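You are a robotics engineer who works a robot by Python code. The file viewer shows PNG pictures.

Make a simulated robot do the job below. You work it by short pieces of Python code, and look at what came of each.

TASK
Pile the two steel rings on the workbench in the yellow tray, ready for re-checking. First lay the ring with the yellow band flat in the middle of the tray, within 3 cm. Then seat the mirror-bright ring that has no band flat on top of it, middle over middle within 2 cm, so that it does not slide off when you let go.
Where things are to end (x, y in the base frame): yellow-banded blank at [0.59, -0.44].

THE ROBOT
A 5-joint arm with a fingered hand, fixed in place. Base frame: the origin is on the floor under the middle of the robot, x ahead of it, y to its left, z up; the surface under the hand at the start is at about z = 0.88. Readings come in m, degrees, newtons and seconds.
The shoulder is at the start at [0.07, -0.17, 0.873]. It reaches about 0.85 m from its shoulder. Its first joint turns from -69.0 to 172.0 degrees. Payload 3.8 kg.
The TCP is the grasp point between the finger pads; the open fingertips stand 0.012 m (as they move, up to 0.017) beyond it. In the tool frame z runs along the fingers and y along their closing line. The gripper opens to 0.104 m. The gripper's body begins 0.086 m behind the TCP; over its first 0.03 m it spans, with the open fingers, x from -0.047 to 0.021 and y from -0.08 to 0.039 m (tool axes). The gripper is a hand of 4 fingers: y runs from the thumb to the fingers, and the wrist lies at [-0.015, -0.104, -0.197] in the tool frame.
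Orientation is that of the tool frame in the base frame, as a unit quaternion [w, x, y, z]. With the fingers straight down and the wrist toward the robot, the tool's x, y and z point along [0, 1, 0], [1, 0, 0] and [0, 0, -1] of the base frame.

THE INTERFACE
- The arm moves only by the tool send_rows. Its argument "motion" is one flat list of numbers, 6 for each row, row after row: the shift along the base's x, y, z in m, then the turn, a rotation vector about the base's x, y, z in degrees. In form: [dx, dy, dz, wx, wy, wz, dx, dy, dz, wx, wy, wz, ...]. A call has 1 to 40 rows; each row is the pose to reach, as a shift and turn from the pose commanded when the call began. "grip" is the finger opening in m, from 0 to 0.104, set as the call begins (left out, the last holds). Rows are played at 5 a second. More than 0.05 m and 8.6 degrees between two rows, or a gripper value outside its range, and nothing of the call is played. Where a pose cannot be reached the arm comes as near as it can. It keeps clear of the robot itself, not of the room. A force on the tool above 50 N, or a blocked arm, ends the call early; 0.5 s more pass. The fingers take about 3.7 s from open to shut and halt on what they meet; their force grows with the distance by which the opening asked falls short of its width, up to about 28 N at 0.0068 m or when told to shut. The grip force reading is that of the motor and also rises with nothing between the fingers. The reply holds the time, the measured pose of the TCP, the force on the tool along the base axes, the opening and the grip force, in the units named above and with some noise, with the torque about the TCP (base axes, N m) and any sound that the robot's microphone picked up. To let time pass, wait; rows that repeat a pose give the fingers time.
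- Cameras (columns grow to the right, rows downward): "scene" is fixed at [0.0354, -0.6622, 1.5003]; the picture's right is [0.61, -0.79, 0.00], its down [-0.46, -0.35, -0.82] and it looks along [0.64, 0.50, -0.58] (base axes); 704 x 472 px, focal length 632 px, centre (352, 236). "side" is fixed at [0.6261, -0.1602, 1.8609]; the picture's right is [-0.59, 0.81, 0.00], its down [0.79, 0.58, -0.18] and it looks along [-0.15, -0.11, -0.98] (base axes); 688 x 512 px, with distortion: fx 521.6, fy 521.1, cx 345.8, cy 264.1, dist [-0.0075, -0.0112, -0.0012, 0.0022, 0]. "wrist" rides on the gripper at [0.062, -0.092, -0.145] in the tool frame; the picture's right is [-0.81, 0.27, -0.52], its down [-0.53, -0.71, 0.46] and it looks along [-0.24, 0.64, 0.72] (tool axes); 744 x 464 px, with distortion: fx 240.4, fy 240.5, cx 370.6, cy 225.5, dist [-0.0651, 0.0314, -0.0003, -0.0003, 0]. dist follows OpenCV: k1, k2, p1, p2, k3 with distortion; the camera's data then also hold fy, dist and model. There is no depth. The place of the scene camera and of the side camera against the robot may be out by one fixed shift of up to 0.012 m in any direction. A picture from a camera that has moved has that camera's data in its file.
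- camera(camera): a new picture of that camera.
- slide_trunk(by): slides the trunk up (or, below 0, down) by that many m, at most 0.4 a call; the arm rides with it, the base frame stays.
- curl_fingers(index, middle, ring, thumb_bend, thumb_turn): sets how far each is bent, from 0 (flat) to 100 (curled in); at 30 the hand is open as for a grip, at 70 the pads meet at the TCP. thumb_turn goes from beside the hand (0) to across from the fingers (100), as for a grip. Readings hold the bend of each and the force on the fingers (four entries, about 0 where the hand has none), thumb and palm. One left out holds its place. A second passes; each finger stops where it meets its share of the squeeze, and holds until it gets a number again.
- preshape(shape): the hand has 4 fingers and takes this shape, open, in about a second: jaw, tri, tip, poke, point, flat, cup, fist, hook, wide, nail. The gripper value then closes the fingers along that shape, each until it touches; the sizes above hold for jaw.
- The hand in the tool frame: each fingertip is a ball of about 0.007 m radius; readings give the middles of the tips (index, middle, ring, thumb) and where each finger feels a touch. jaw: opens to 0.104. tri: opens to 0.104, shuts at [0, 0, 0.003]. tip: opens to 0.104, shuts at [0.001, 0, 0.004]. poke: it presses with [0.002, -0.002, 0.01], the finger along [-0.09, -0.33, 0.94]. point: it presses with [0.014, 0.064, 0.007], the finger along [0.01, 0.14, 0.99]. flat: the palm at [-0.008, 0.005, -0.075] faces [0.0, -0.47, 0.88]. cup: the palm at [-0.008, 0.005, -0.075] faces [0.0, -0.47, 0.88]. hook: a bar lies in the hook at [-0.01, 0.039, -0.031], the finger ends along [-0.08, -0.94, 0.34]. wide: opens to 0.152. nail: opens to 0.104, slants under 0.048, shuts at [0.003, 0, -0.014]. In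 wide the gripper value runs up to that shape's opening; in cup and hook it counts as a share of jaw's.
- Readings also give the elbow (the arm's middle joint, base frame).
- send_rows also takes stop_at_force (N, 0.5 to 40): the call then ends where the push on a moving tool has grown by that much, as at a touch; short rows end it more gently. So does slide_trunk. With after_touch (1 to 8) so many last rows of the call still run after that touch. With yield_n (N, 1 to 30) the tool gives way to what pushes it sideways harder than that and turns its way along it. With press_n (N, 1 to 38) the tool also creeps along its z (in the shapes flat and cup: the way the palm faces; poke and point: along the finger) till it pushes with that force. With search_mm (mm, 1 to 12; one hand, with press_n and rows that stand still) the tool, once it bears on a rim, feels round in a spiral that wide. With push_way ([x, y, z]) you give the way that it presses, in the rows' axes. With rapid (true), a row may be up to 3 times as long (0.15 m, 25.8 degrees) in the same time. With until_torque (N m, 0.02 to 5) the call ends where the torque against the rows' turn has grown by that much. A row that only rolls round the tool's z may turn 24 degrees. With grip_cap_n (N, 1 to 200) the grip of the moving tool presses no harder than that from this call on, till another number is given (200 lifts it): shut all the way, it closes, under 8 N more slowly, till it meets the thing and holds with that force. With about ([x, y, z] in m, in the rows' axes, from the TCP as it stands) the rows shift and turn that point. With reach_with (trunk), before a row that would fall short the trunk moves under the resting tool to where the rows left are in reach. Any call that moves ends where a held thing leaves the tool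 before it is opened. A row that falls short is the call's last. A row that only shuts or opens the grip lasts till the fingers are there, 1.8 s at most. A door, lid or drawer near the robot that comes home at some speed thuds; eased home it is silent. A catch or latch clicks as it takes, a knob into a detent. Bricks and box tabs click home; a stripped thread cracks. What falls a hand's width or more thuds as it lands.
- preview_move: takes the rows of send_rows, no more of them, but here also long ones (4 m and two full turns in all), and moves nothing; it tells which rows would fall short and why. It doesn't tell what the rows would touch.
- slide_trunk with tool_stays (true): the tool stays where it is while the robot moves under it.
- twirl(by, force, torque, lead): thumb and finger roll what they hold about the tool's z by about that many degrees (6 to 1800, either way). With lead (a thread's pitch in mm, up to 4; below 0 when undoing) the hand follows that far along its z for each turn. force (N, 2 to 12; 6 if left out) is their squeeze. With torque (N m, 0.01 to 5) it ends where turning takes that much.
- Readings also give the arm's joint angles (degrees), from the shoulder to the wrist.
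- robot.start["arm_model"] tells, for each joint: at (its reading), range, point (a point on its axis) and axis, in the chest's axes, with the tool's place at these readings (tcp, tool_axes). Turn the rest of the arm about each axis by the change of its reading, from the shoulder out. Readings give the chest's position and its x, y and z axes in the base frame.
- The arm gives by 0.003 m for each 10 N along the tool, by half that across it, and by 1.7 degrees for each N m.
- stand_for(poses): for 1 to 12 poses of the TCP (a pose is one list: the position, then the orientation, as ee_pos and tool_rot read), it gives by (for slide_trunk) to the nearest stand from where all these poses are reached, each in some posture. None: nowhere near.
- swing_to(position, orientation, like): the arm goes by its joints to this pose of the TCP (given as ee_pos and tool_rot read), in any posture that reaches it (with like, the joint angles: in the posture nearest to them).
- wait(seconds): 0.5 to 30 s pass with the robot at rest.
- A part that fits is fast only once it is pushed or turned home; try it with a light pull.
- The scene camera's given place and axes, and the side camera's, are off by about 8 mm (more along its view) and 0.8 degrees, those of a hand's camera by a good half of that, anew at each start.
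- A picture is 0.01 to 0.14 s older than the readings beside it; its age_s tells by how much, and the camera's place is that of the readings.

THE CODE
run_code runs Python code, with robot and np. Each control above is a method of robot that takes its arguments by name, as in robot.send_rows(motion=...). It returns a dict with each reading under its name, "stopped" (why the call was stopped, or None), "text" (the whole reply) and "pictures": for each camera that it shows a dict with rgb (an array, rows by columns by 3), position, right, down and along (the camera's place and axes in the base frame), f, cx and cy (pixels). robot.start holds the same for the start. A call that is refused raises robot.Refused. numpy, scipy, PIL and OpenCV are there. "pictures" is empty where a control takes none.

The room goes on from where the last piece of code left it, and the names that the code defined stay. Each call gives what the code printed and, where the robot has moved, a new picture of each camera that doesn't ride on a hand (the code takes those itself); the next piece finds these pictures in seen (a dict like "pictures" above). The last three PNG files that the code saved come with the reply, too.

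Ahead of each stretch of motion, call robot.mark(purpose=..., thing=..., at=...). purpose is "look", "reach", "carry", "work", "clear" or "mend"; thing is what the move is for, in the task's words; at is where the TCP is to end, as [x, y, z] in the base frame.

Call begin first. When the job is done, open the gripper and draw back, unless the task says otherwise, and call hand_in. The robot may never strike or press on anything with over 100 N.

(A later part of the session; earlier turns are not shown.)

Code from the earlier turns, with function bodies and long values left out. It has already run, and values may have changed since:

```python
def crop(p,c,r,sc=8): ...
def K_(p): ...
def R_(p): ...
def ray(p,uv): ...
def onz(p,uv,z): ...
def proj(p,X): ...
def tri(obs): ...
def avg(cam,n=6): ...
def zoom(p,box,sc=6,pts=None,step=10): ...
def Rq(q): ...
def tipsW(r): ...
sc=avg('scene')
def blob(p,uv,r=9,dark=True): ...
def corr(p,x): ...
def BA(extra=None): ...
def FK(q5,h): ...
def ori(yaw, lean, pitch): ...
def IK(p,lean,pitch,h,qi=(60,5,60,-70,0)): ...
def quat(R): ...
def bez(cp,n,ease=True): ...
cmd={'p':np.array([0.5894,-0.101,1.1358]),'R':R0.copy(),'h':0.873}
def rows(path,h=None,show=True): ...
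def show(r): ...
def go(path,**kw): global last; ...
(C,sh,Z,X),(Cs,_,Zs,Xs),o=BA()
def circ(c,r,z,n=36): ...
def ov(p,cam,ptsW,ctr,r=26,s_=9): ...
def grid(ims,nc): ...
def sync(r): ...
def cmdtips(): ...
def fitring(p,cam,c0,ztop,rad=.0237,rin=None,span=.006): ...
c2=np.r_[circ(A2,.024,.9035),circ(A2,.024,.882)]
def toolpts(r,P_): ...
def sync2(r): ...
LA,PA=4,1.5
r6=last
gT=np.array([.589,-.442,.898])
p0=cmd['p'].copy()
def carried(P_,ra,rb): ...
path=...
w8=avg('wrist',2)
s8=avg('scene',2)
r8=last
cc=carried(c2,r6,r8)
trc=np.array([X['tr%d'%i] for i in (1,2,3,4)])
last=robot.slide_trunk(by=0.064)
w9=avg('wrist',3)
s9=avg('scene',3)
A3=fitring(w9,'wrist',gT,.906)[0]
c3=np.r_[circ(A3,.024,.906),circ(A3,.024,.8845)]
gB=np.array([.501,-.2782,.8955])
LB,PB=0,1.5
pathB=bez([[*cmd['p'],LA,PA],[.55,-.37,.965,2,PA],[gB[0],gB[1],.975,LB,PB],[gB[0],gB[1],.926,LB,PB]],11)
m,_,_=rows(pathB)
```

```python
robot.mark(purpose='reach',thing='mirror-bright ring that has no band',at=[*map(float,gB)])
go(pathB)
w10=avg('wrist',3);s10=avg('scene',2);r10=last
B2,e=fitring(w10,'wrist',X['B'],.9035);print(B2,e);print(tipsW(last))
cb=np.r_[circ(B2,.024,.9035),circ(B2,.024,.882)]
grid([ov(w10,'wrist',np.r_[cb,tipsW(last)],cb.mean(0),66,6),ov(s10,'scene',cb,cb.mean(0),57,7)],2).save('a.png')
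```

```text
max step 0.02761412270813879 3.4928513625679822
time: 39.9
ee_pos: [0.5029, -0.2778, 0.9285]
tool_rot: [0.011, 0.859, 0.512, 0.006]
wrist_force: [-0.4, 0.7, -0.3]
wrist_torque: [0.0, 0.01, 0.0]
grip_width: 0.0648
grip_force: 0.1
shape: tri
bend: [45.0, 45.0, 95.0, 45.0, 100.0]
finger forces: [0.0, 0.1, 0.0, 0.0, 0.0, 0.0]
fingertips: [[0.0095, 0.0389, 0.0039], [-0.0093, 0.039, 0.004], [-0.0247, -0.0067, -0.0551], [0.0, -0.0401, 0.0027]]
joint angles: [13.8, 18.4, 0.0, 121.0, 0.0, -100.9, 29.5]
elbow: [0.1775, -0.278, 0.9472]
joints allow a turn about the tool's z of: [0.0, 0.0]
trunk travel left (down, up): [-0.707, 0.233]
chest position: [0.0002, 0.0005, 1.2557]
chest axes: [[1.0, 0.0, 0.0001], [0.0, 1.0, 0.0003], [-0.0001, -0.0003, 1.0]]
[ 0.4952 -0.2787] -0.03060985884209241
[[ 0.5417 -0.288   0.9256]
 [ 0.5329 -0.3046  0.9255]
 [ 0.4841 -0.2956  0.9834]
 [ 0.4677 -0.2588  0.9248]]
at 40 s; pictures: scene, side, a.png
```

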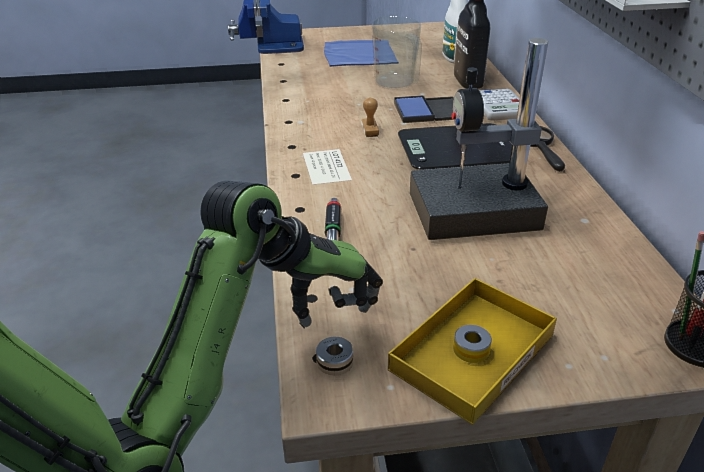

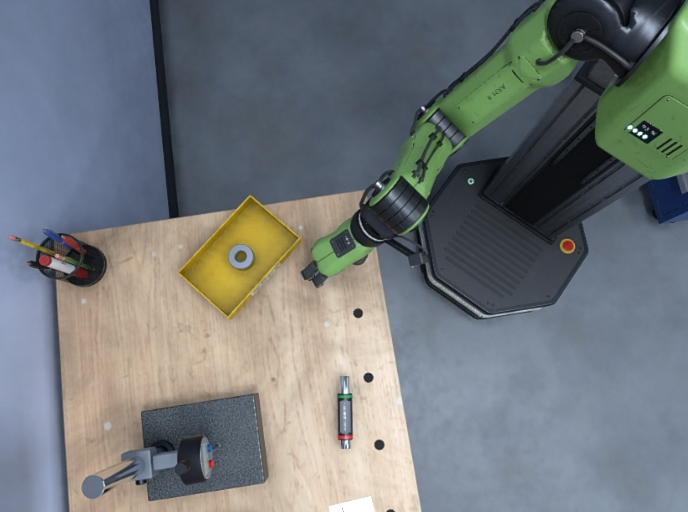

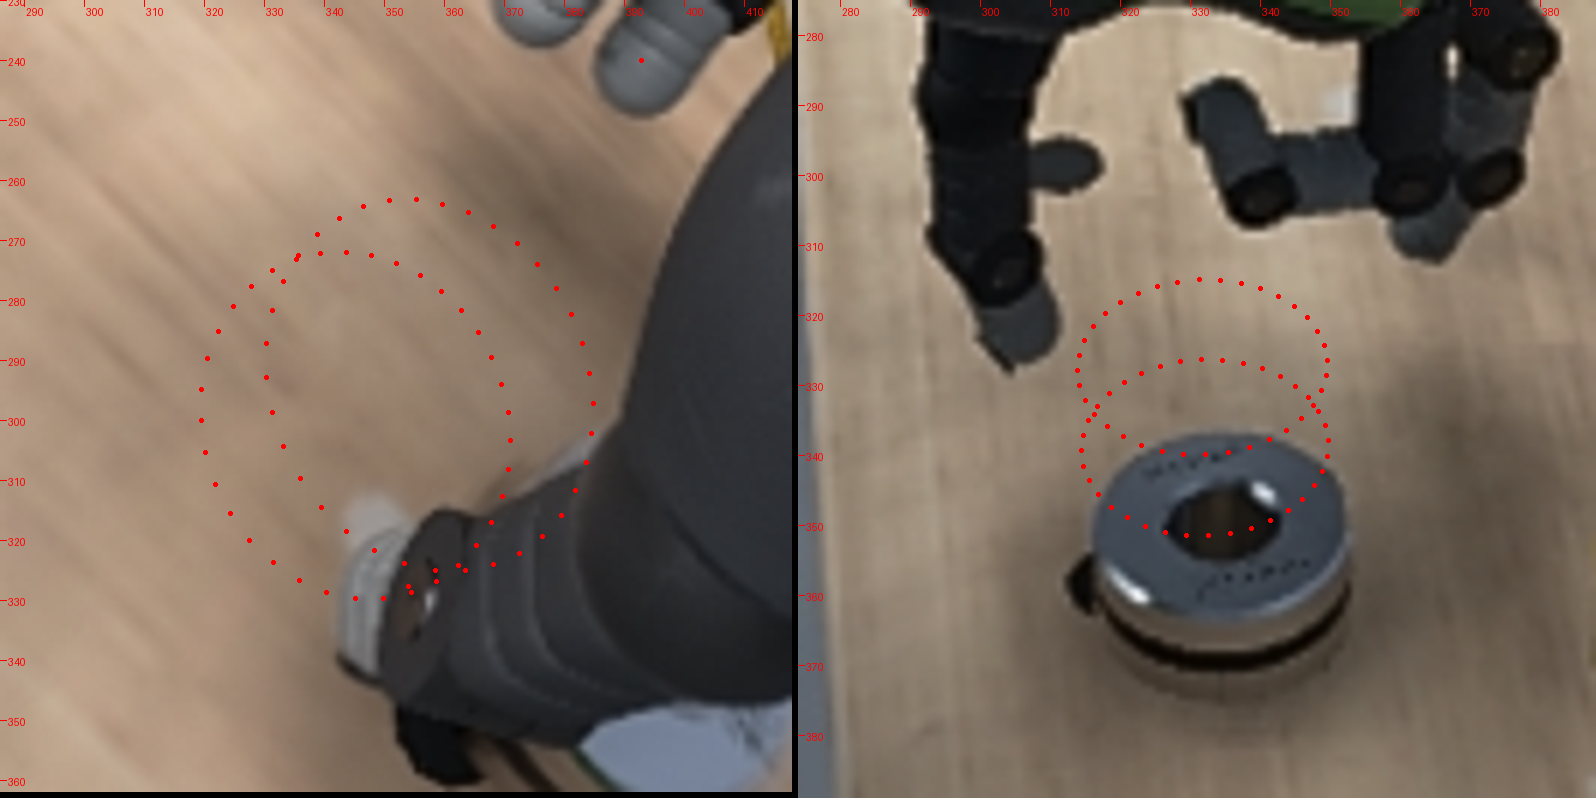

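```python
b0=onz(corr(s10,C['scene']),(334.3,349.5),.904);print(b0)
s11=avg('scene',4);w11=avg('wrist',4)
print(fitring(s10,'scene',b0,.9035),fitring(s11,'scene',b0,.9035),fitring(w11,'wrist',b0,.9035),'orig',fitring(sc,'scene',X['B'],.9035))
B2=fitring(s11,'scene',b0,.9035)[0]
cb=np.r_[circ(B2,.024,.9035),circ(B2,.024,.882)]
grid([ov(w11,'wrist',cb,cb.mean(0),80,5),ov(s11,'scene',np.r_[cb,tipsW(last)],cb.mean(0),57,7)],2).save('a.png')
for z in (.8955,.928,.95,.965):
    q,y,e=IK(np.r_[B2,z],0,1.5,cmd['h']);print(z,q,y,e,FK(q,cmd['h'])[2][2])
print(cmdtips()[1]-tipsW(last))
```

```text
[ 0.4645 -0.3072  0.904 ]
(array([ 0.4635, -0.308 ]), np.float64(-0.22420443348876617)) (array([ 0.4635, -0.308 ]), np.float64(-0.22392231017265138)) (array([ 0.4613, -0.3106]), np.float64(-0.14840807741573528)) orig (array([ 0.5009, -0.2782]), np.float64(-0.21513789092715832))
0.8955 [  4.4977  24.2895 123.501  -97.5423  41.2315] -36.47100412267028 2.6948205871870035e-13 [ 0.1239 -0.3092  0.9505]
0.928 [   8.5584   24.7343  126.4409 -105.1332   41.6819] -38.79071984043762 1.1934653591621854e-12 [ 0.1453 -0.3116  0.9562]
0.95 [  11.6694   24.9484  128.0696 -110.154    41.5994] -40.16642127110229 5.1407470208036435e-12 [ 0.1613 -0.3127  0.9612]
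0.965 [  13.941    25.0617  129.0127 -113.4957   41.3577] -40.990956007373754 1.6128279553719285e-12 [ 0.1729 -0.3134  0.9653]
[[-0.0017 -0.001  -0.0026]
 [-0.0009  0.0006 -0.0025]
 [-0.0021 -0.0004 -0.0024]
 [-0.0017 -0.0002 -0.0028]]
at 40 s; pictures: scene, side, a.png
```

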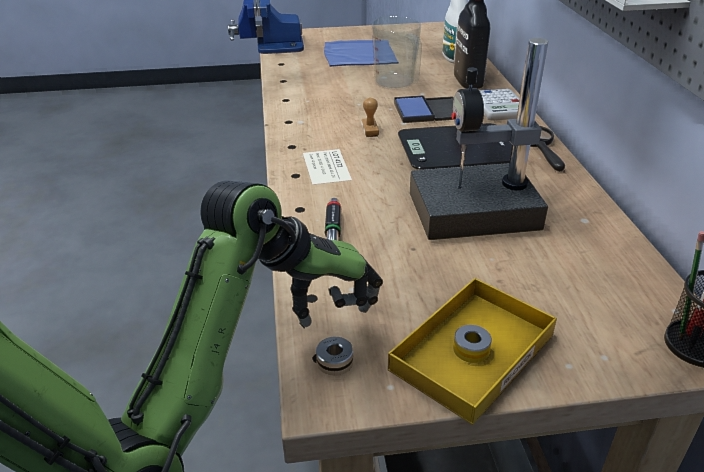

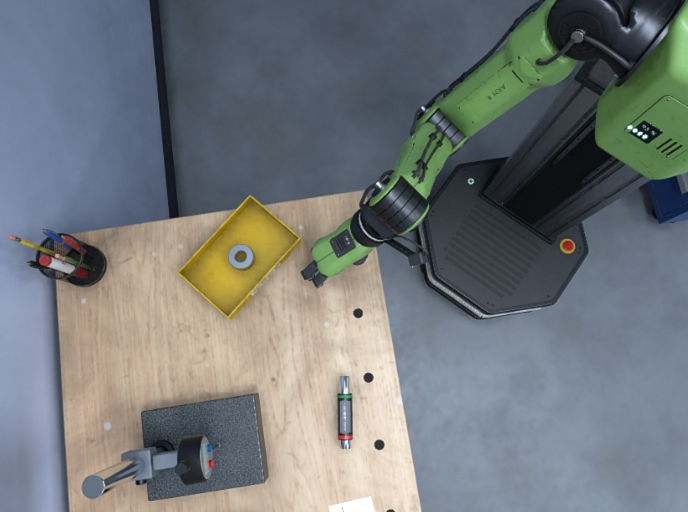

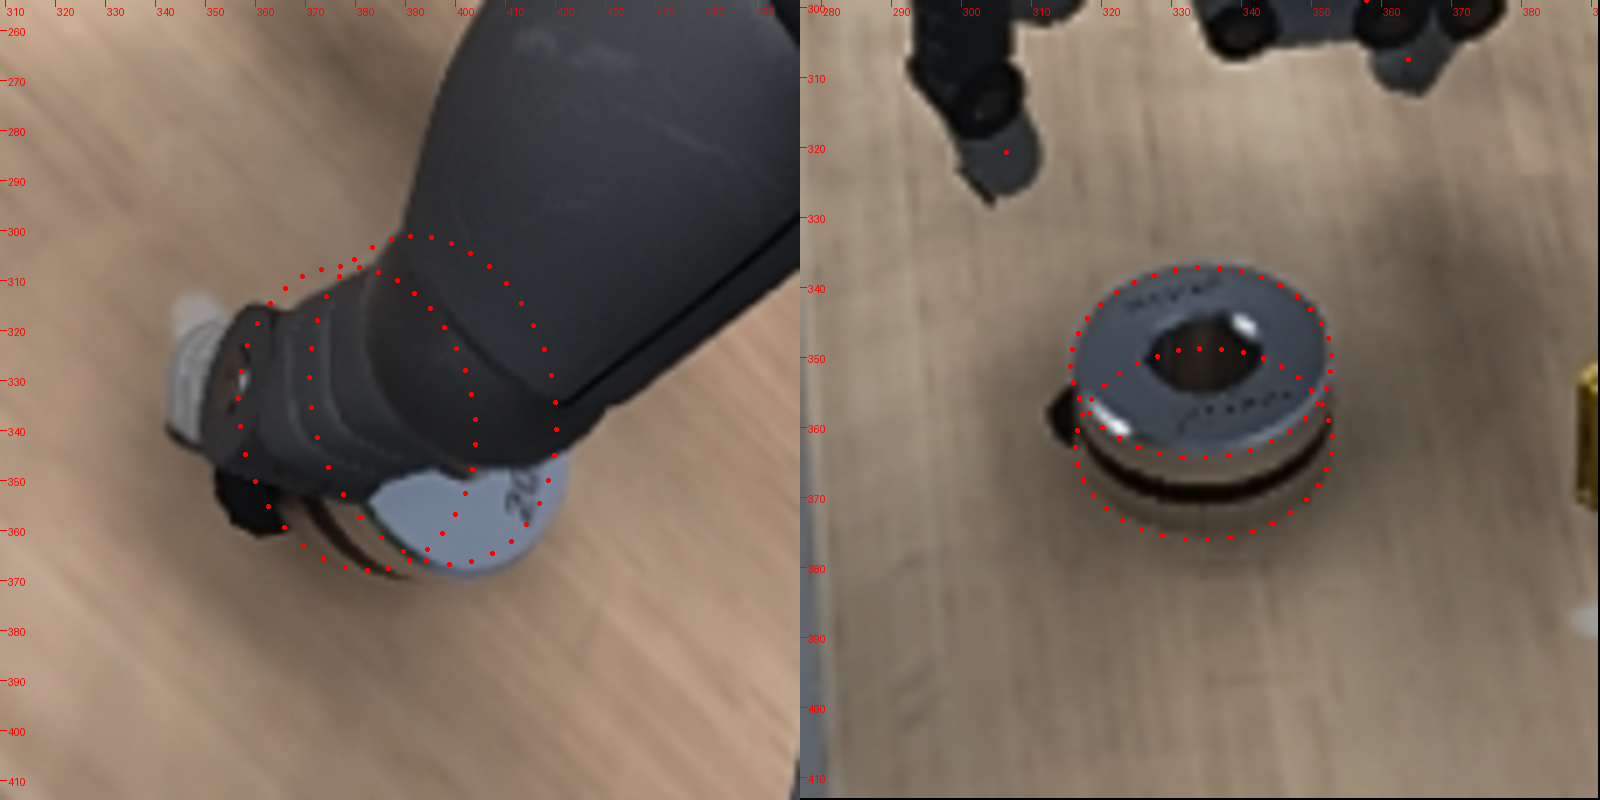

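```python
gB=np.array([.4630,-.3085,.8950])
robot.mark(purpose='reach',thing='mirror-bright ring that has no band',at=[*map(float,gB)])
go(bez([[*cmd['p'],LB,PB],[gB[0]-.001,gB[1],.923,LB,PB]],5))
w12=avg('wrist',1);s12=avg('scene',1);r12=last
bw,e=fitring(w12,'wrist',gB,.9035,span=.004);bs,e2=fitring(s12,'scene',gB,.9035,span=.002);print(bw,e,bs,e2)
if e<-.15 and e2<-.15 and np.linalg.norm(bw-bs)<.004:
    gB[:2]=(bw+bs)/2
    off=cmd['p']-np.array(last['ee_pos']);print('off',off,gB)
    off=np.clip(off,-.002,.002)*[1,1,.5]
    go(bez([[*cmd['p'],LB,PB],[*(gB+off),LB,PB]],5,ease=False),stop_at_force=5)
    print(tipsW(last))
w13=avg('wrist',2);s13=avg('scene',2)
cb=np.r_[circ(gB,.024,.9035),circ(gB,.024,.882)]
grid([ov(w13,'wrist',cb,cb.mean(0),80,5),ov(s13,'scene',np.r_[cb,tipsW(last)],cb.mean(0),57,7)],2).save('a.png')
```

```text
max step 0.014645540394263367 2.9942197936006147
time: 42.1
ee_pos: [0.4641, -0.3082, 0.9219]
tool_rot: [0.012, 0.901, 0.433, 0.007]
wrist_force: [-0.1, -0.2, 0.4]
wrist_torque: [0.01, -0.01, -0.02]
grip_width: 0.0648
grip_force: 0.1
shape: tri
bend: [45.0, 45.0, 95.0, 45.0, 100.0]
finger forces: [0.0, 0.0, 0.0, 0.0, 0.0, 0.0]
fingertips: [[0.0095, 0.0389, 0.0039], [-0.0093, 0.039, 0.004], [-0.0247, -0.0067, -0.0551], [0.0, -0.0401, 0.0027]]
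joint angles: [8.0, 24.7, 0.0, 126.0, 0.0, -104.0, 41.9]
elbow: [0.141, -0.3099, 0.9548]
joints allow a turn about the tool's z of: [0.0, 0.0]
trunk travel left (down, up): [-0.707, 0.233]
chest position: [0.0003, 0.0006, 1.2557]
chest axes: [[1.0, 0.0, 0.0], [0.0, 1.0, 0.0002], [0.0, -0.0002, 1.0]]
[ 0.4602 -0.3095] -0.21486405109129392 [ 0.4599 -0.3113] -0.21384344705736266
off [-0.0021 -0.0003  0.0011] [ 0.46   -0.3104  0.895 ]
max step 0.005564689418158704 0.25781157430414847
time: 43.6
ee_pos: [0.4589, -0.3114, 0.8964]
tool_rot: [0.012, 0.897, 0.442, 0.007]
wrist_force: [0.1, -0.2, -0.2]
wrist_torque: [0.01, -0.02, -0.02]
grip_width: 0.0648
grip_force: 0.0
shape: tri
bend: [45.0, 45.0, 95.0, 45.0, 100.0]
finger forces: [0.1, 0.1, 0.1, 0.0, 0.0, 0.0]
fingertips: [[0.0095, 0.0389, 0.0039], [-0.0093, 0.039, 0.004], [-0.0247, -0.0067, -0.0551], [0.0, -0.0401, 0.0027]]
joint angles: [4.0, 25.0, 0.0, 124.5, 0.0, -98.4, 42.7]
elbow: [0.1222, -0.3134, 0.9536]
joints allow a turn about the tool's z of: [0.0, 0.0]
trunk travel left (down, up): [-0.707, 0.233]
chest position: [0.0003, 0.0006, 1.2557]
chest axes: [[1.0, 0.0, 0.0], [0.0, 1.0, 0.0002], [0.0, -0.0002, 1.0]]
[[ 0.4956 -0.3276  0.8936]
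 [ 0.4842 -0.3426  0.8935]
 [ 0.4373 -0.3261  0.9512]
 [ 0.4272 -0.287   0.8926]]
at 44 s; pictures: scene, side, a.png
```

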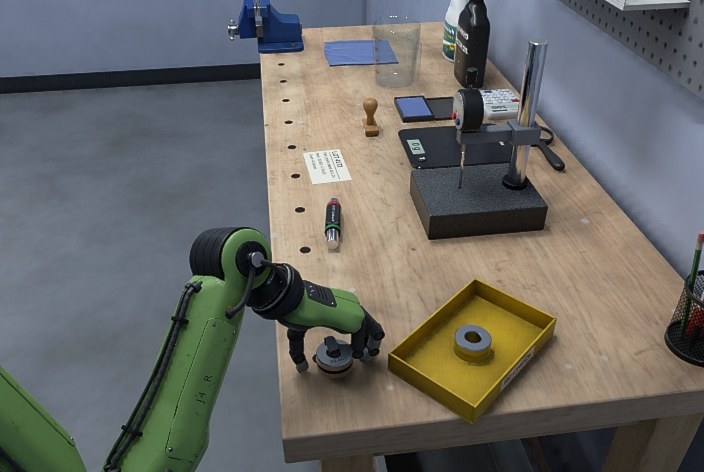

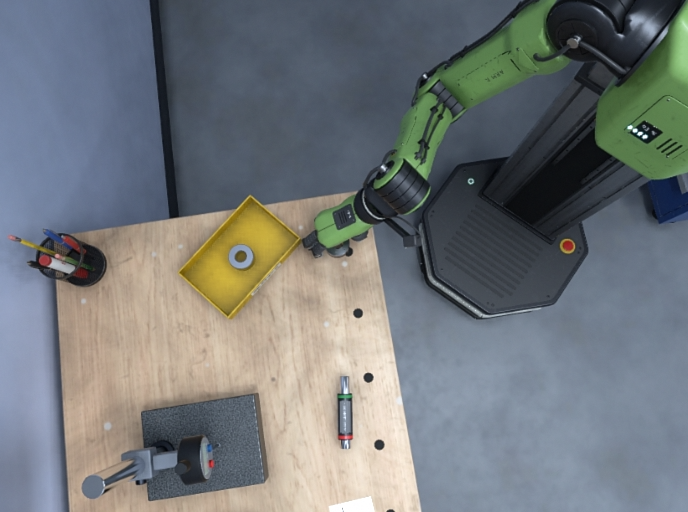

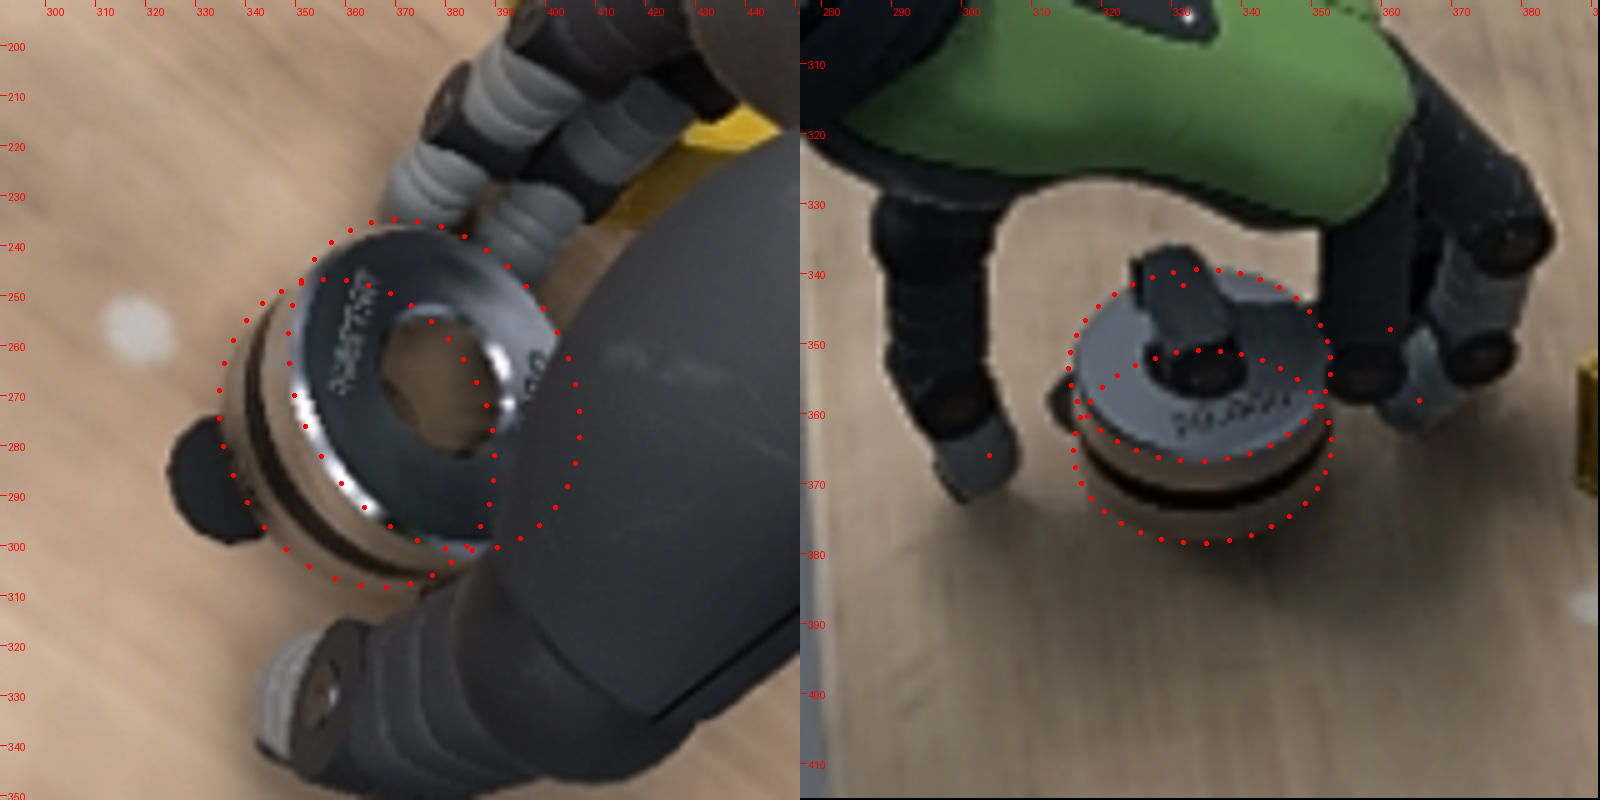

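```python
last=robot.send_rows(motion=[0]*6,grip=0.0); print(last['text']); r14=last; w14=avg('wrist',1)
assert last['grip_force']>24 and min(last['finger forces'][:2])>6 and last['grip_width']>0.03
gS=np.array([.5880,-.4412,.920])
robot.mark(purpose='carry',thing='mirror-bright ring that has no band',at=[*map(float,gS)])
p0=cmd['p'].copy()
go(np.array([[*(p0+[0,0,d]),LB,PB] for d in (.002,.005,.010,.015,.019,.021)]))
w15=avg('wrist',2);s15=avg('scene',2);r15=last
b_=np.array(r14['ee_pos']);cb=np.r_[circ(b_,.024,.9035),circ(b_,.024,.882)]
cc=carried(cb,r14,r15)
grid([ov(w14,'wrist',cb,cb.mean(0),60,4),ov(w15,'wrist',cc,cc.mean(0),60,4),ov(s15,'scene',cc,cc.mean(0),48,5)],3).save('a.png')
pathS=bez([[*cmd['p'],LB,PB],[cmd['p'][0],cmd['p'][1],.975,LB,PB],[.52,-.372,.96,LB,PB],[gS[0],gS[1],.975,LB,PB],[gS[0],gS[1],.931,LB,PB]],15)
m,_,_=rows(pathS);print(robot.preview_move(motion=m)['text'])
```

```text
time: 45.3
ee_pos: [0.4587, -0.3115, 0.8961]
tool_rot: [0.012, 0.898, 0.441, 0.006]
wrist_force: [0.1, -0.5, 0.3]
mean force: [0.2, -0.05, -0.02]
wrist_torque: [0.02, 0.03, 0.02]
grip_width: 0.0366
grip_force: 20.0
shape: tri
bend: [55.0, 55.0, 98.0, 55.0, 100.0]
finger forces: [14.2, 14.2, 0.0, 0.0, 27.6, 0.0]
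fingertips: [[0.0093, 0.0264, 0.0031], [-0.0088, 0.027, 0.0044], [-0.0245, -0.0071, -0.06], [-0.0005, -0.0279, 0.0037]]
touch: [[0.008, 0.0221, 0.0042], [-0.0079, 0.0229, 0.0041], -, [0.0003, -0.0241, 0.0033]]
joint angles: [3.9, 25.0, 0.0, 124.4, 0.0, -98.4, 42.7]
elbow: [0.1222, -0.3134, 0.9536]
joints allow a turn about the tool's z of: [0.0, 0.0]
trunk travel left (down, up): [-0.707, 0.233]
chest position: [0.0002, 0.0005, 1.2557]
chest axes: [[1.0, 0.0, 0.0001], [0.0, 1.0, 0.0002], [-0.0001, -0.0002, 1.0]]
Traceback (most recent call last):
  File "code26", line 3, in <module>
    assert last['grip_force']>24 and min(last['finger forces'][:2])>6 and last['grip_width']>0.03
           ^^^^^^^^^^^^^^^^^^^^^^^^^^^^^^^^^^^^^^^^^^^^^^^^^^^^^^^^^^^^^^^^^^^^^^^^^^^^^^^^^^^^^^
AssertionError
at 45 s; pictures: scene, side
```

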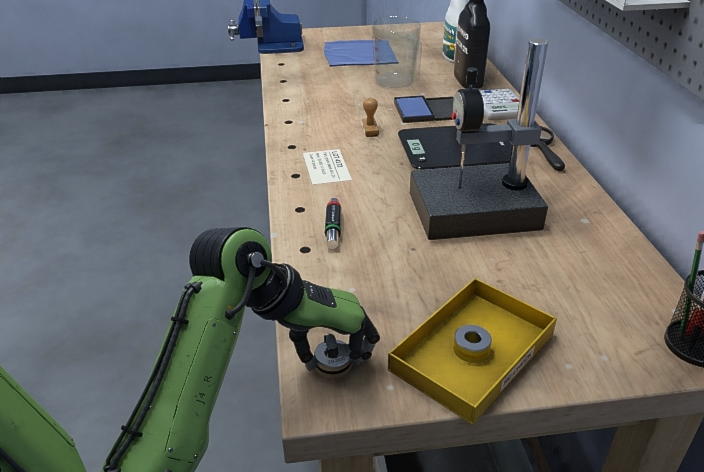

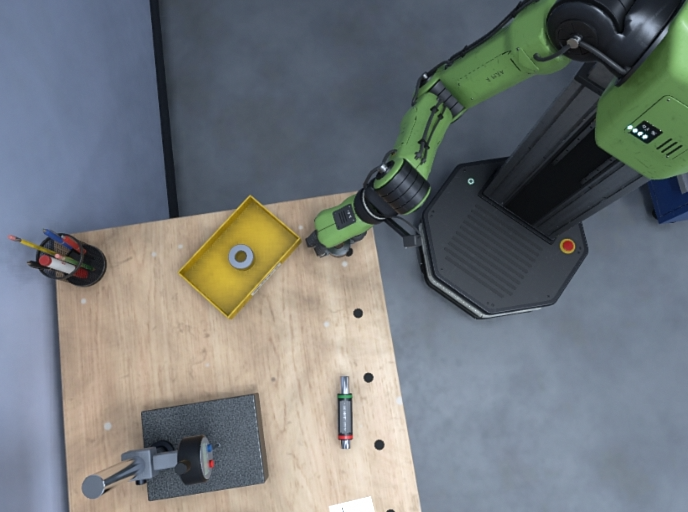

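```python
gS=np.array([.5880,-.4412,.920])
robot.mark(purpose='carry',thing='mirror-bright ring that has no band',at=[*map(float,gS)])
p0=cmd['p'].copy()
go(np.array([[*(p0+[0,0,d]),LB,PB] for d in (.002,.005,.010,.015,.019,.021)]))
w15=avg('wrist',2);s15=avg('scene',2);r15=last
b_=np.array(r14['ee_pos']);cb=np.r_[circ(b_,.024,.9035),circ(b_,.024,.882)]
cc=carried(cb,r14,r15)
grid([ov(w14,'wrist',cb,cb.mean(0),60,4),ov(w15,'wrist',cc,cc.mean(0),60,4),ov(s15,'scene',cc,cc.mean(0),48,5)],3).save('a.png')
print('A now',fitring(s15,'scene',gT,.906,span=.003))
pathS=bez([[*cmd['p'],LB,PB],[cmd['p'][0],cmd['p'][1],.975,LB,PB],[.52,-.372,.96,LB,PB],[gS[0],gS[1],.975,LB,PB],[gS[0],gS[1],.931,LB,PB]],15)
m,_,_=rows(pathS);print(robot.preview_move(motion=m)['text'])
```

```text
max step 0.0050000000000000044 0.38803115458913934
time: 46.8
ee_pos: [0.4577, -0.311, 0.9153]
tool_rot: [0.012, 0.902, 0.431, 0.005]
wrist_force: [-0.4, -0.6, -2.6]
wrist_torque: [-0.02, 0.02, -0.03]
grip_width: 0.0349
grip_force: 27.5
shape: tri
bend: [55.0, 55.0, 100.0, 55.0, 100.0]
finger forces: [13.7, 13.4, 0.0, 0.0, 26.4, 0.0]
fingertips: [[0.0093, 0.0264, 0.0031], [-0.009, 0.0258, 0.0035], [-0.0253, -0.0044, -0.0665], [-0.0005, -0.0279, 0.0037]]
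touch: [[0.0081, 0.0234, 0.0039], [-0.008, 0.0221, 0.0041], -, [-0.0003, -0.0248, 0.0029]]
joint angles: [6.4, 25.3, 0.0, 126.5, 0.0, -103.3, 42.8]
elbow: [0.1353, -0.3142, 0.9516]
joints allow a turn about the tool's z of: [0.0, 0.0]
trunk travel left (down, up): [-0.707, 0.233]
chest position: [0.0006, 0.0003, 1.2557]
chest axes: [[1.0, 0.0, -0.0003], [0.0, 1.0, 0.0004], [0.0003, -0.0004, 1.0]]
A now (array([ 0.5875, -0.4413]), np.float64(-0.36282978639931374))
[ 0.458 -0.311  0.919  0.     1.5  ] yaw -39.4 e 0.00 [   7.   25.  126. -104.   43.]
[ 0.459 -0.312  0.927  0.     1.5  ] yaw -40.1 e 0.00 [   8.   25.  127. -106.   43.]
[ 0.463 -0.315  0.938  0.     1.5  ] yaw -41.5 e 0.00 [  10.   26.  127. -108.   44.]
[ 0.471 -0.324  0.949  0.     1.5  ] yaw -43.6 e 0.00 [  13.   26.  125. -110.   44.]
[ 0.483 -0.336  0.956  0.     1.5  ] yaw -46.0 e 0.00 [  16.   27.  122. -110.   45.]
[ 0.497 -0.35   0.96   0.     1.5  ] yaw -48.2 e 0.00 [  18.   28.  118. -110.   46.]
[ 0.512 -0.365  0.962  0.     1.5  ] yaw -50.0 e 0.00 [  21.   29.  114. -108.   46.]
[ 0.528 -0.381  0.963  0.     1.5  ] yaw -51.5 e 0.00 [  23.   29.  109. -106.   46.]
[ 0.543 -0.396  0.962  0.     1.5  ] yaw -52.6 e 0.00 [  26.   30.  104. -104.   46.]
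[ 0.558 -0.41   0.96   0.     1.5  ] yaw -53.2 e 0.00 [  28.   30.   99. -101.   45.]
[ 0.57  -0.423  0.956  0.     1.5  ] yaw -53.4 e 0.00 [ 30.  30.  94. -98.  44.]
[ 0.58  -0.433  0.95   0.     1.5  ] yaw -53.4 e 0.00 [ 31.  30.  90. -95.  44.]
[ 0.586 -0.439  0.941  0.     1.5  ] yaw -53.1 e 0.00 [ 31.  30.  87. -92.  43.]
[ 0.588 -0.441  0.934  0.     1.5  ] yaw -52.9 e 0.00 [ 31.  30.  86. -91.  43.]
[ 0.588 -0.441  0.931  0.     1.5  ] yaw -52.7 e 0.00 [ 31.  30.  86. -90.  43.]
max step 0.022051279408072916 2.337102842334197
every row is in reach
fingertips at the last pose, as now bent (base frame): [[0.613, -0.456, 0.928], [0.597, -0.467, 0.928], [0.565, -0.451, 0.997], [0.571, -0.419, 0.927]]
at 47 s; pictures: scene, side, a.png
```

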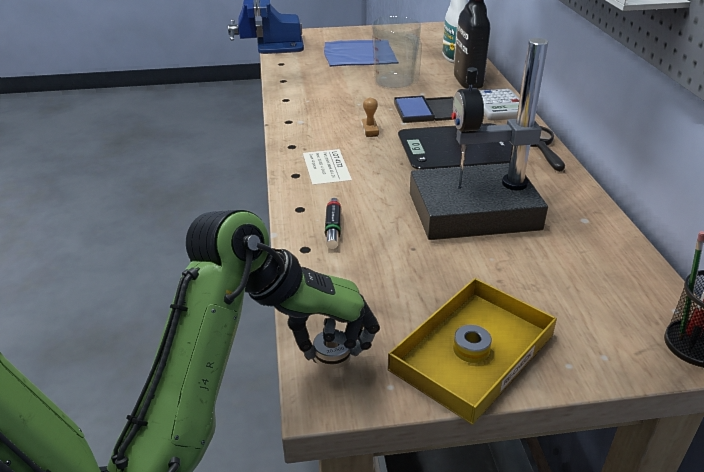

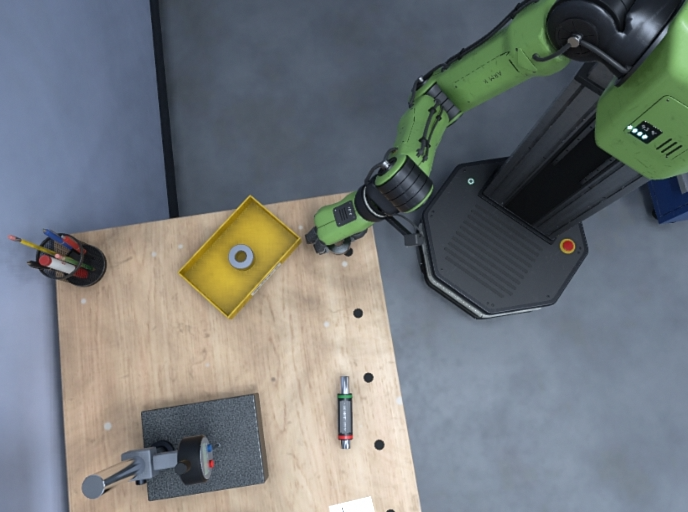

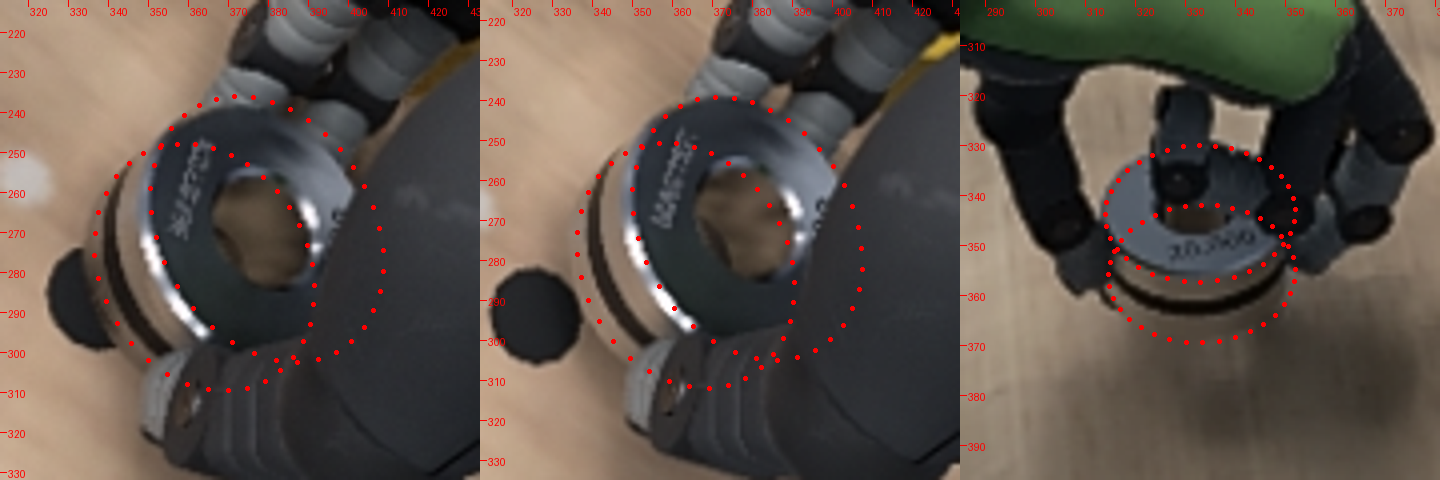

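```python
go(pathS)
w16=avg('wrist',2);s16=avg('scene',3);d16=avg('side',1);r16=last
A3=np.array([.5875,-.4413]);c3=np.r_[circ(A3,.024,.906),circ(A3,.024,.8845)]
cc=carried(cb,r14,r16)
print(fitring(s16,'scene',last['ee_pos'],cc[0,2],span=.003),cc[:36].mean(0))
grid([ov(w16,'wrist',np.r_[cc,c3],cc.mean(0),66,5),ov(s16,'scene',np.r_[cc,c3],cc.mean(0),47,7),ov(w16,'wrist',None,cc.mean(0),66,5),ov(s16,'scene',None,cc.mean(0),47,7)],2).save('a.png')
```

```text
max step 0.022051279408072916 2.337102842334197
time: 50.3
ee_pos: [0.5876, -0.4409, 0.9309]
tool_rot: [0.014, 0.947, 0.322, 0.005]
wrist_force: [-0.7, -0.4, -3.2]
wrist_torque: [0.0, 0.0, -0.02]
grip_width: 0.0347
grip_force: 28.3
shape: tri
bend: [55.0, 55.0, 100.0, 55.0, 100.0]
finger forces: [13.6, 13.3, 0.1, 0.0, 26.5, 0.0]
fingertips: [[0.0093, 0.0264, 0.0031], [-0.009, 0.0258, 0.0035], [-0.0253, -0.0044, -0.0665], [-0.0005, -0.0279, 0.0037]]
touch: [[0.0073, 0.0235, 0.0038], [-0.0081, 0.0223, 0.0039], -, [0.0001, -0.0241, 0.0026]]
joint angles: [30.7, 29.9, 0.0, 86.3, 0.0, -90.4, 43.1]
elbow: [0.2458, -0.3405, 1.0168]
joints allow a turn about the tool's z of: [0.0, 0.0]
trunk travel left (down, up): [-0.707, 0.233]
chest position: [0.0009, 0.0003, 1.2557]
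chest axes: [[1.0, 0.0, -0.0006], [0.0, 1.0, 0.0004], [0.0006, -0.0004, 1.0]]
(array([ 0.5884, -0.439 ]), np.float64(-0.22312374330638196)) [ 0.5876 -0.4409  0.9383]
at 50 s; pictures: scene, side, a.png
```

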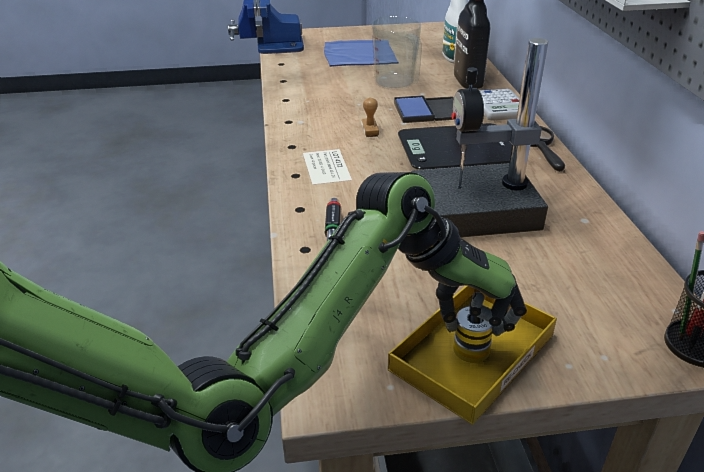

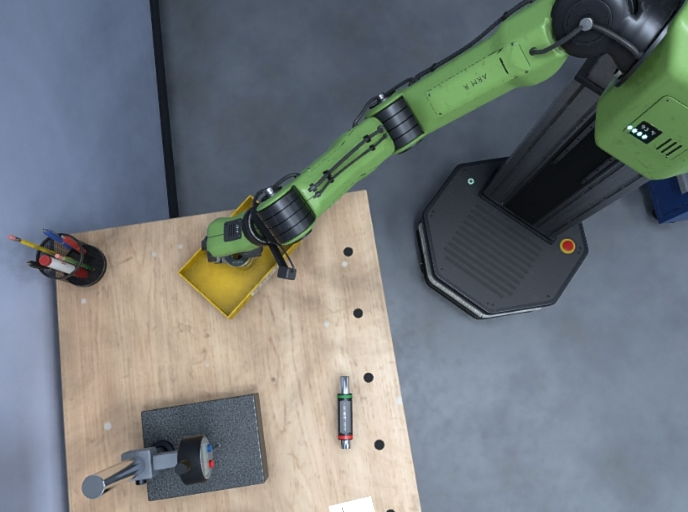

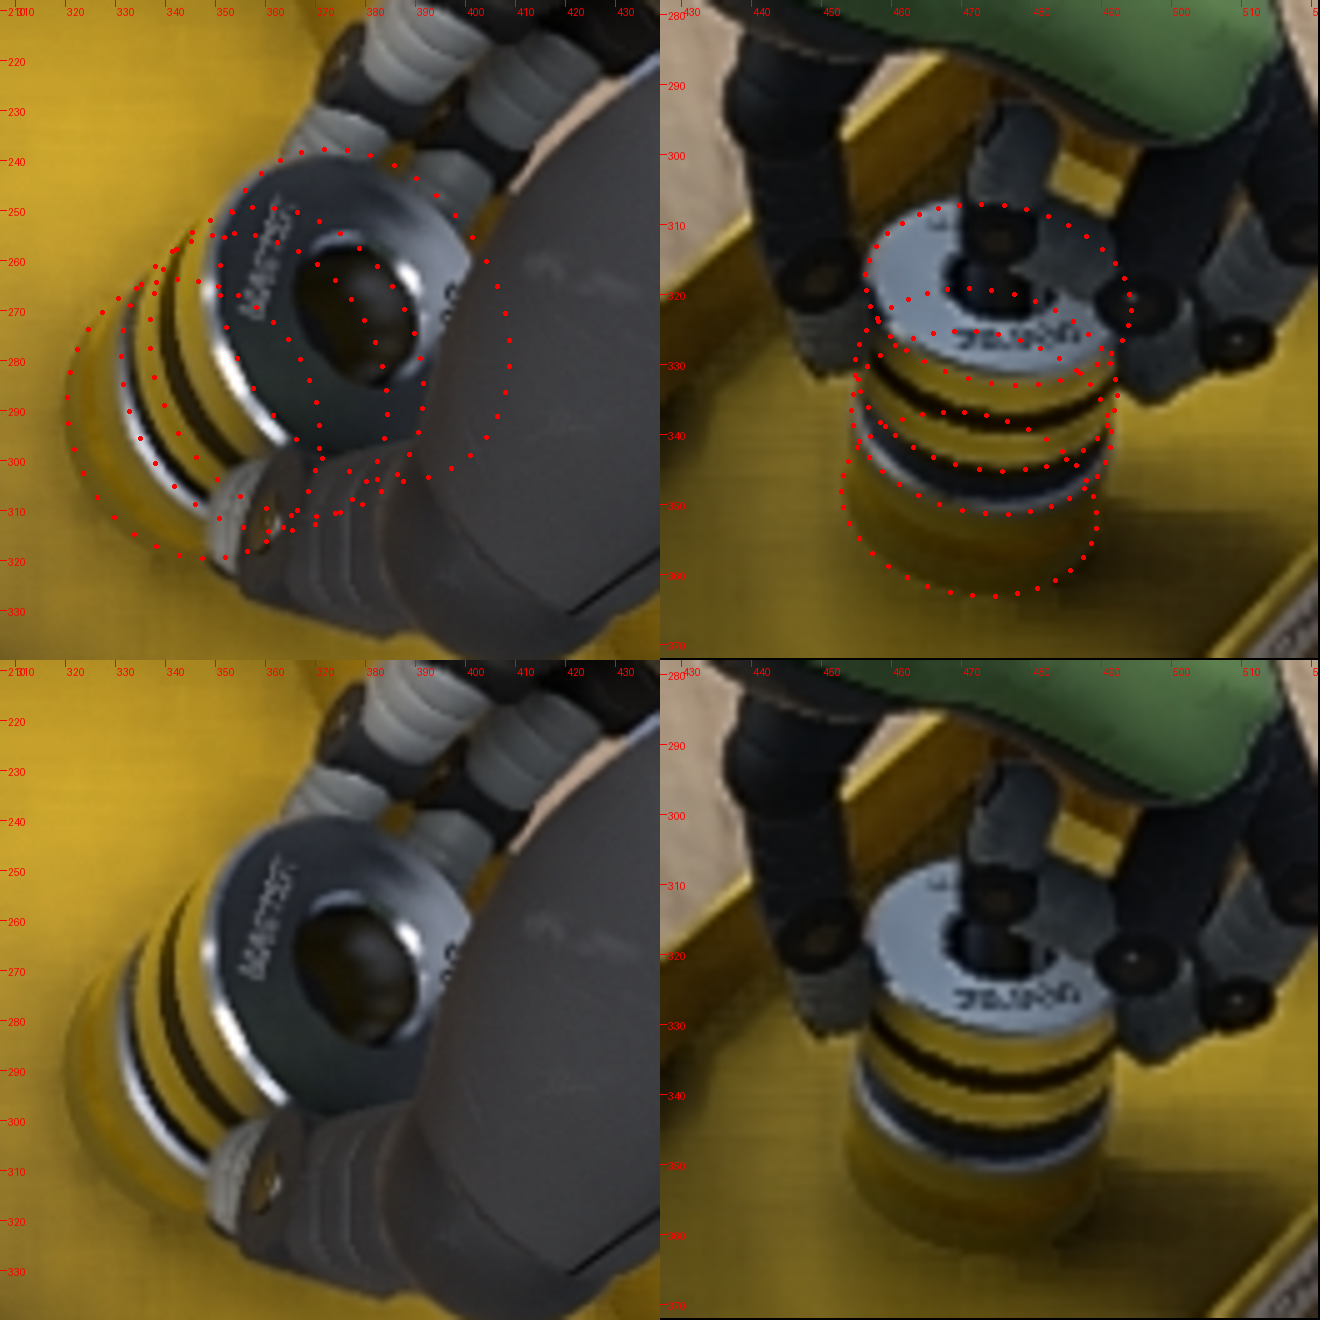

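```python
gS=np.array([.5878,-.4421,.9195])
go(np.array([[gS[0],gS[1],z,LB,PB] for z in (.927,.924,.9218,.920,.9185,.917,.916)]),stop_at_force=3)
w17=avg('wrist',1);s17=avg('scene',2)
grid([ov(w17,'wrist',None,c3[:36].mean(0),66,5),ov(s17,'scene',None,c3[:36].mean(0),47,7)],2).save('a.png')
```

```text
max step 0.004104875150354763 0.12266106684958583
time: 51.8
ee_pos: [0.5886, -0.4412, 0.9217]
tool_rot: [0.012, 0.947, 0.322, 0.004]
wrist_force: [0.5, -1.0, -0.5]
wrist_torque: [0.0, 0.03, 0.0]
grip_width: 0.0347
grip_force: 27.3
shape: tri
bend: [55.0, 55.0, 100.0, 55.0, 100.0]
finger forces: [14.1, 13.6, 0.0, 0.0, 26.8, 0.0]
fingertips: [[0.0093, 0.0264, 0.0031], [-0.0094, 0.0268, 0.0039], [-0.0253, -0.0044, -0.0665], [-0.0005, -0.0279, 0.0037]]
touch: [[0.0083, 0.023, 0.0046], [-0.0077, 0.0229, 0.0043], -, [0.0003, -0.0247, 0.0035]]
joint angles: [30.3, 29.6, 0.0, 85.4, 0.0, -89.2, 43.3]
elbow: [0.2434, -0.3378, 1.0148]
joints allow a turn about the tool's z of: [0.0, 0.0]
trunk travel left (down, up): [-0.708, 0.232]
chest position: [0.0004, 0.0004, 1.2557]
chest axes: [[1.0, 0.0, -0.0001], [0.0, 1.0, 0.0003], [0.0001, -0.0003, 1.0]]
stopped in row 5: the force on the tool changed by as much as was asked; the commanded pose now lies on the row's line, as far along as the tool got
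at 52 s; pictures: scene, side, a.png
```

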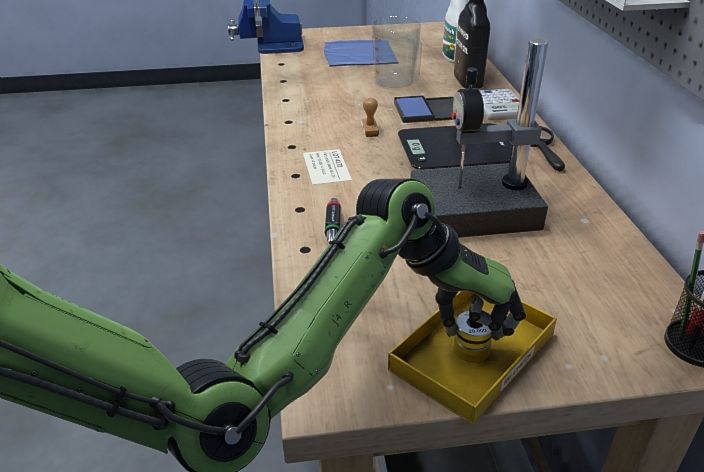

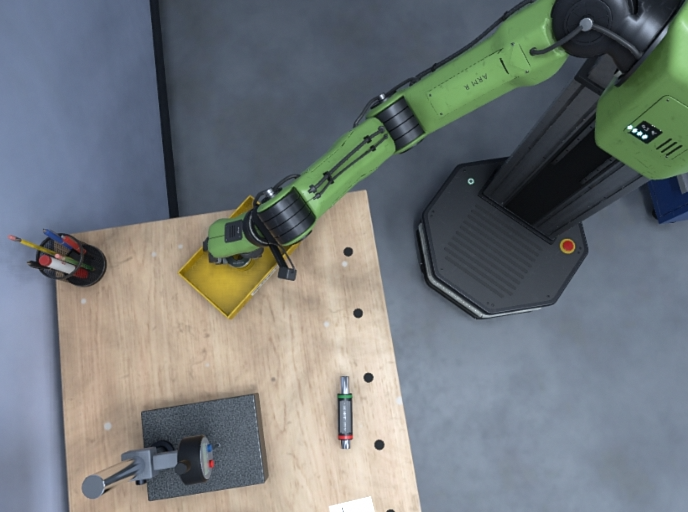

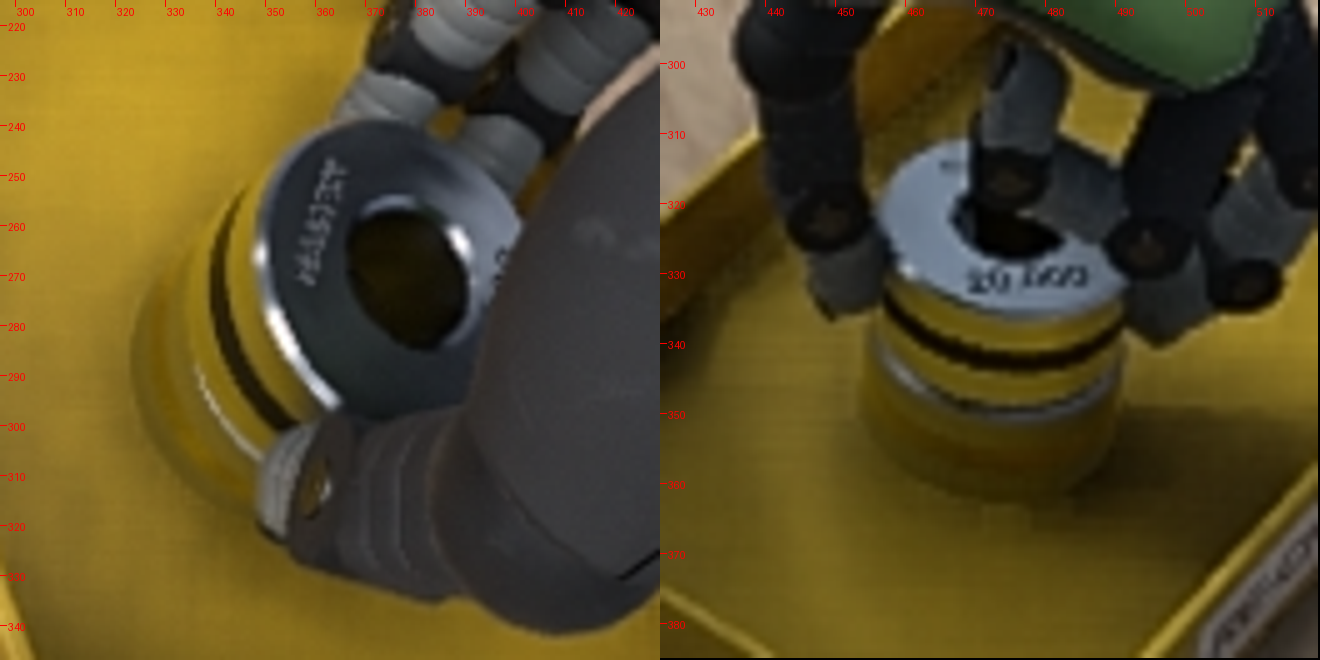

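```python
end=[.61,-.39,1.04]
robot.mark(purpose='clear',thing='mirror-bright ring that has no band',at=end)
sync2(last)
pathE=bez([[*cmd['p'],LB,PB],[cmd['p'][0],cmd['p'][1],.98,LB,PB],[cmd['p'][0],cmd['p'][1],1.02,LB,3],[*end,LB,5]],10)
m,_,_=rows(pathE,show=False);t=robot.preview_move(motion=m)['text'];print(t);assert t.startswith('every')
last=robot.send_rows(motion=[0]*6,grip=0.066); show(last)
assert last['grip_width']>0.058 and max(last['finger forces'])<1
last=robot.send_rows(motion=m);print(last['text'])
w18=avg('wrist',3);s18=avg('scene',4);d18=avg('side',4)
for p,c in ((s18,'scene'),(d18,'side'),(w18,'wrist')): print(c,fitring(p,c,gS,.9272))
cs=np.r_[c3,circ(A3,.024,.9272)]
grid([ov(s18,'scene',None,cs.mean(0),40,7),ov(s18,'scene',cs,cs.mean(0),40,7),ov(d18,'side',None,cs.mean(0),70,4),ov(w18,'wrist',None,cs.mean(0),70,4)],2).save('a.png')
```

```text
cmd offset [ 0.0003 -0.0005  0.0015]
max step 0.020915054858519338 3.1220663821103756
every row is in reach
fingertips at the last pose, as now bent (base frame): [[0.636, -0.4, 1.039], [0.624, -0.415, 1.039], [0.585, -0.402, 1.106], [0.589, -0.372, 1.035]]
{'stopped': None, 'time': 53.0, 'ee_pos': [0.5881, -0.4412, 0.9213], 'tool_rot': [0.013, 0.947, 0.322, 0.005], 'wrist_force': [-0.6, -0.5, -0.3], 'wrist_torque': [0.02, -0.02, -0.02], 'grip_width': 0.0674, 'grip_force': 0.1, 'bend': [44.0, 44.0, 96.0, 44.0, 99.0], 'finger forces': [0.0, 0.0, 0.0, 0.0, 0.0, 0.0], 'fingertips': [[0.0091, 0.04, 0.004], [-0.0091, 0.0398, 0.0048], [-0.0249, -0.0067, -0.0574], [0.0007, -0.0429, 0.003]], 'joint angles': [30.2, 29.7, 0.0, 85.5, 0.0, -89.1, 43.4], 'chest position': [0.0004, 0.0005, 1.2557]}
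time: 55.5
ee_pos: [0.6099, -0.3894, 1.0401]
tool_rot: [0.04, 0.91, 0.412, 0.016]
wrist_force: [0.6, 0.0, 0.4]
wrist_torque: [0.01, 0.03, -0.01]
grip_width: 0.0679
grip_force: 0.0
shape: tri
bend: [44.0, 44.0, 95.0, 44.0, 99.0]
finger forces: [0.1, 0.0, 0.0, 0.0, 0.1, 0.0]
fingertips: [[0.0091, 0.04, 0.004], [-0.0091, 0.0398, 0.0048], [-0.025, -0.0068, -0.0554], [0.0007, -0.0429, 0.003]]
joint angles: [40.7, 26.4, 0.0, 95.4, 0.0, -101.5, 30.0]
elbow: [0.2914, -0.3194, 1.0466]
joints allow a turn about the tool's z of: [0.0, 0.0]
trunk travel left (down, up): [-0.708, 0.232]
chest position: [0.0005, 0.0006, 1.2557]
chest axes: [[1.0, 0.0, -0.0001], [0.0, 1.0, 0.0002], [0.0001, -0.0002, 1.0]]
scene (array([ 0.5922, -0.4381]), np.float64(-0.3342982212824248))
side (array([ 0.5846, -0.4364]), np.float64(-0.06306478231067913))
wrist (array([ 0.5893, -0.4438]), np.float64(-0.20238134753010517))
at 55 s; pictures: scene, side, a.png
```

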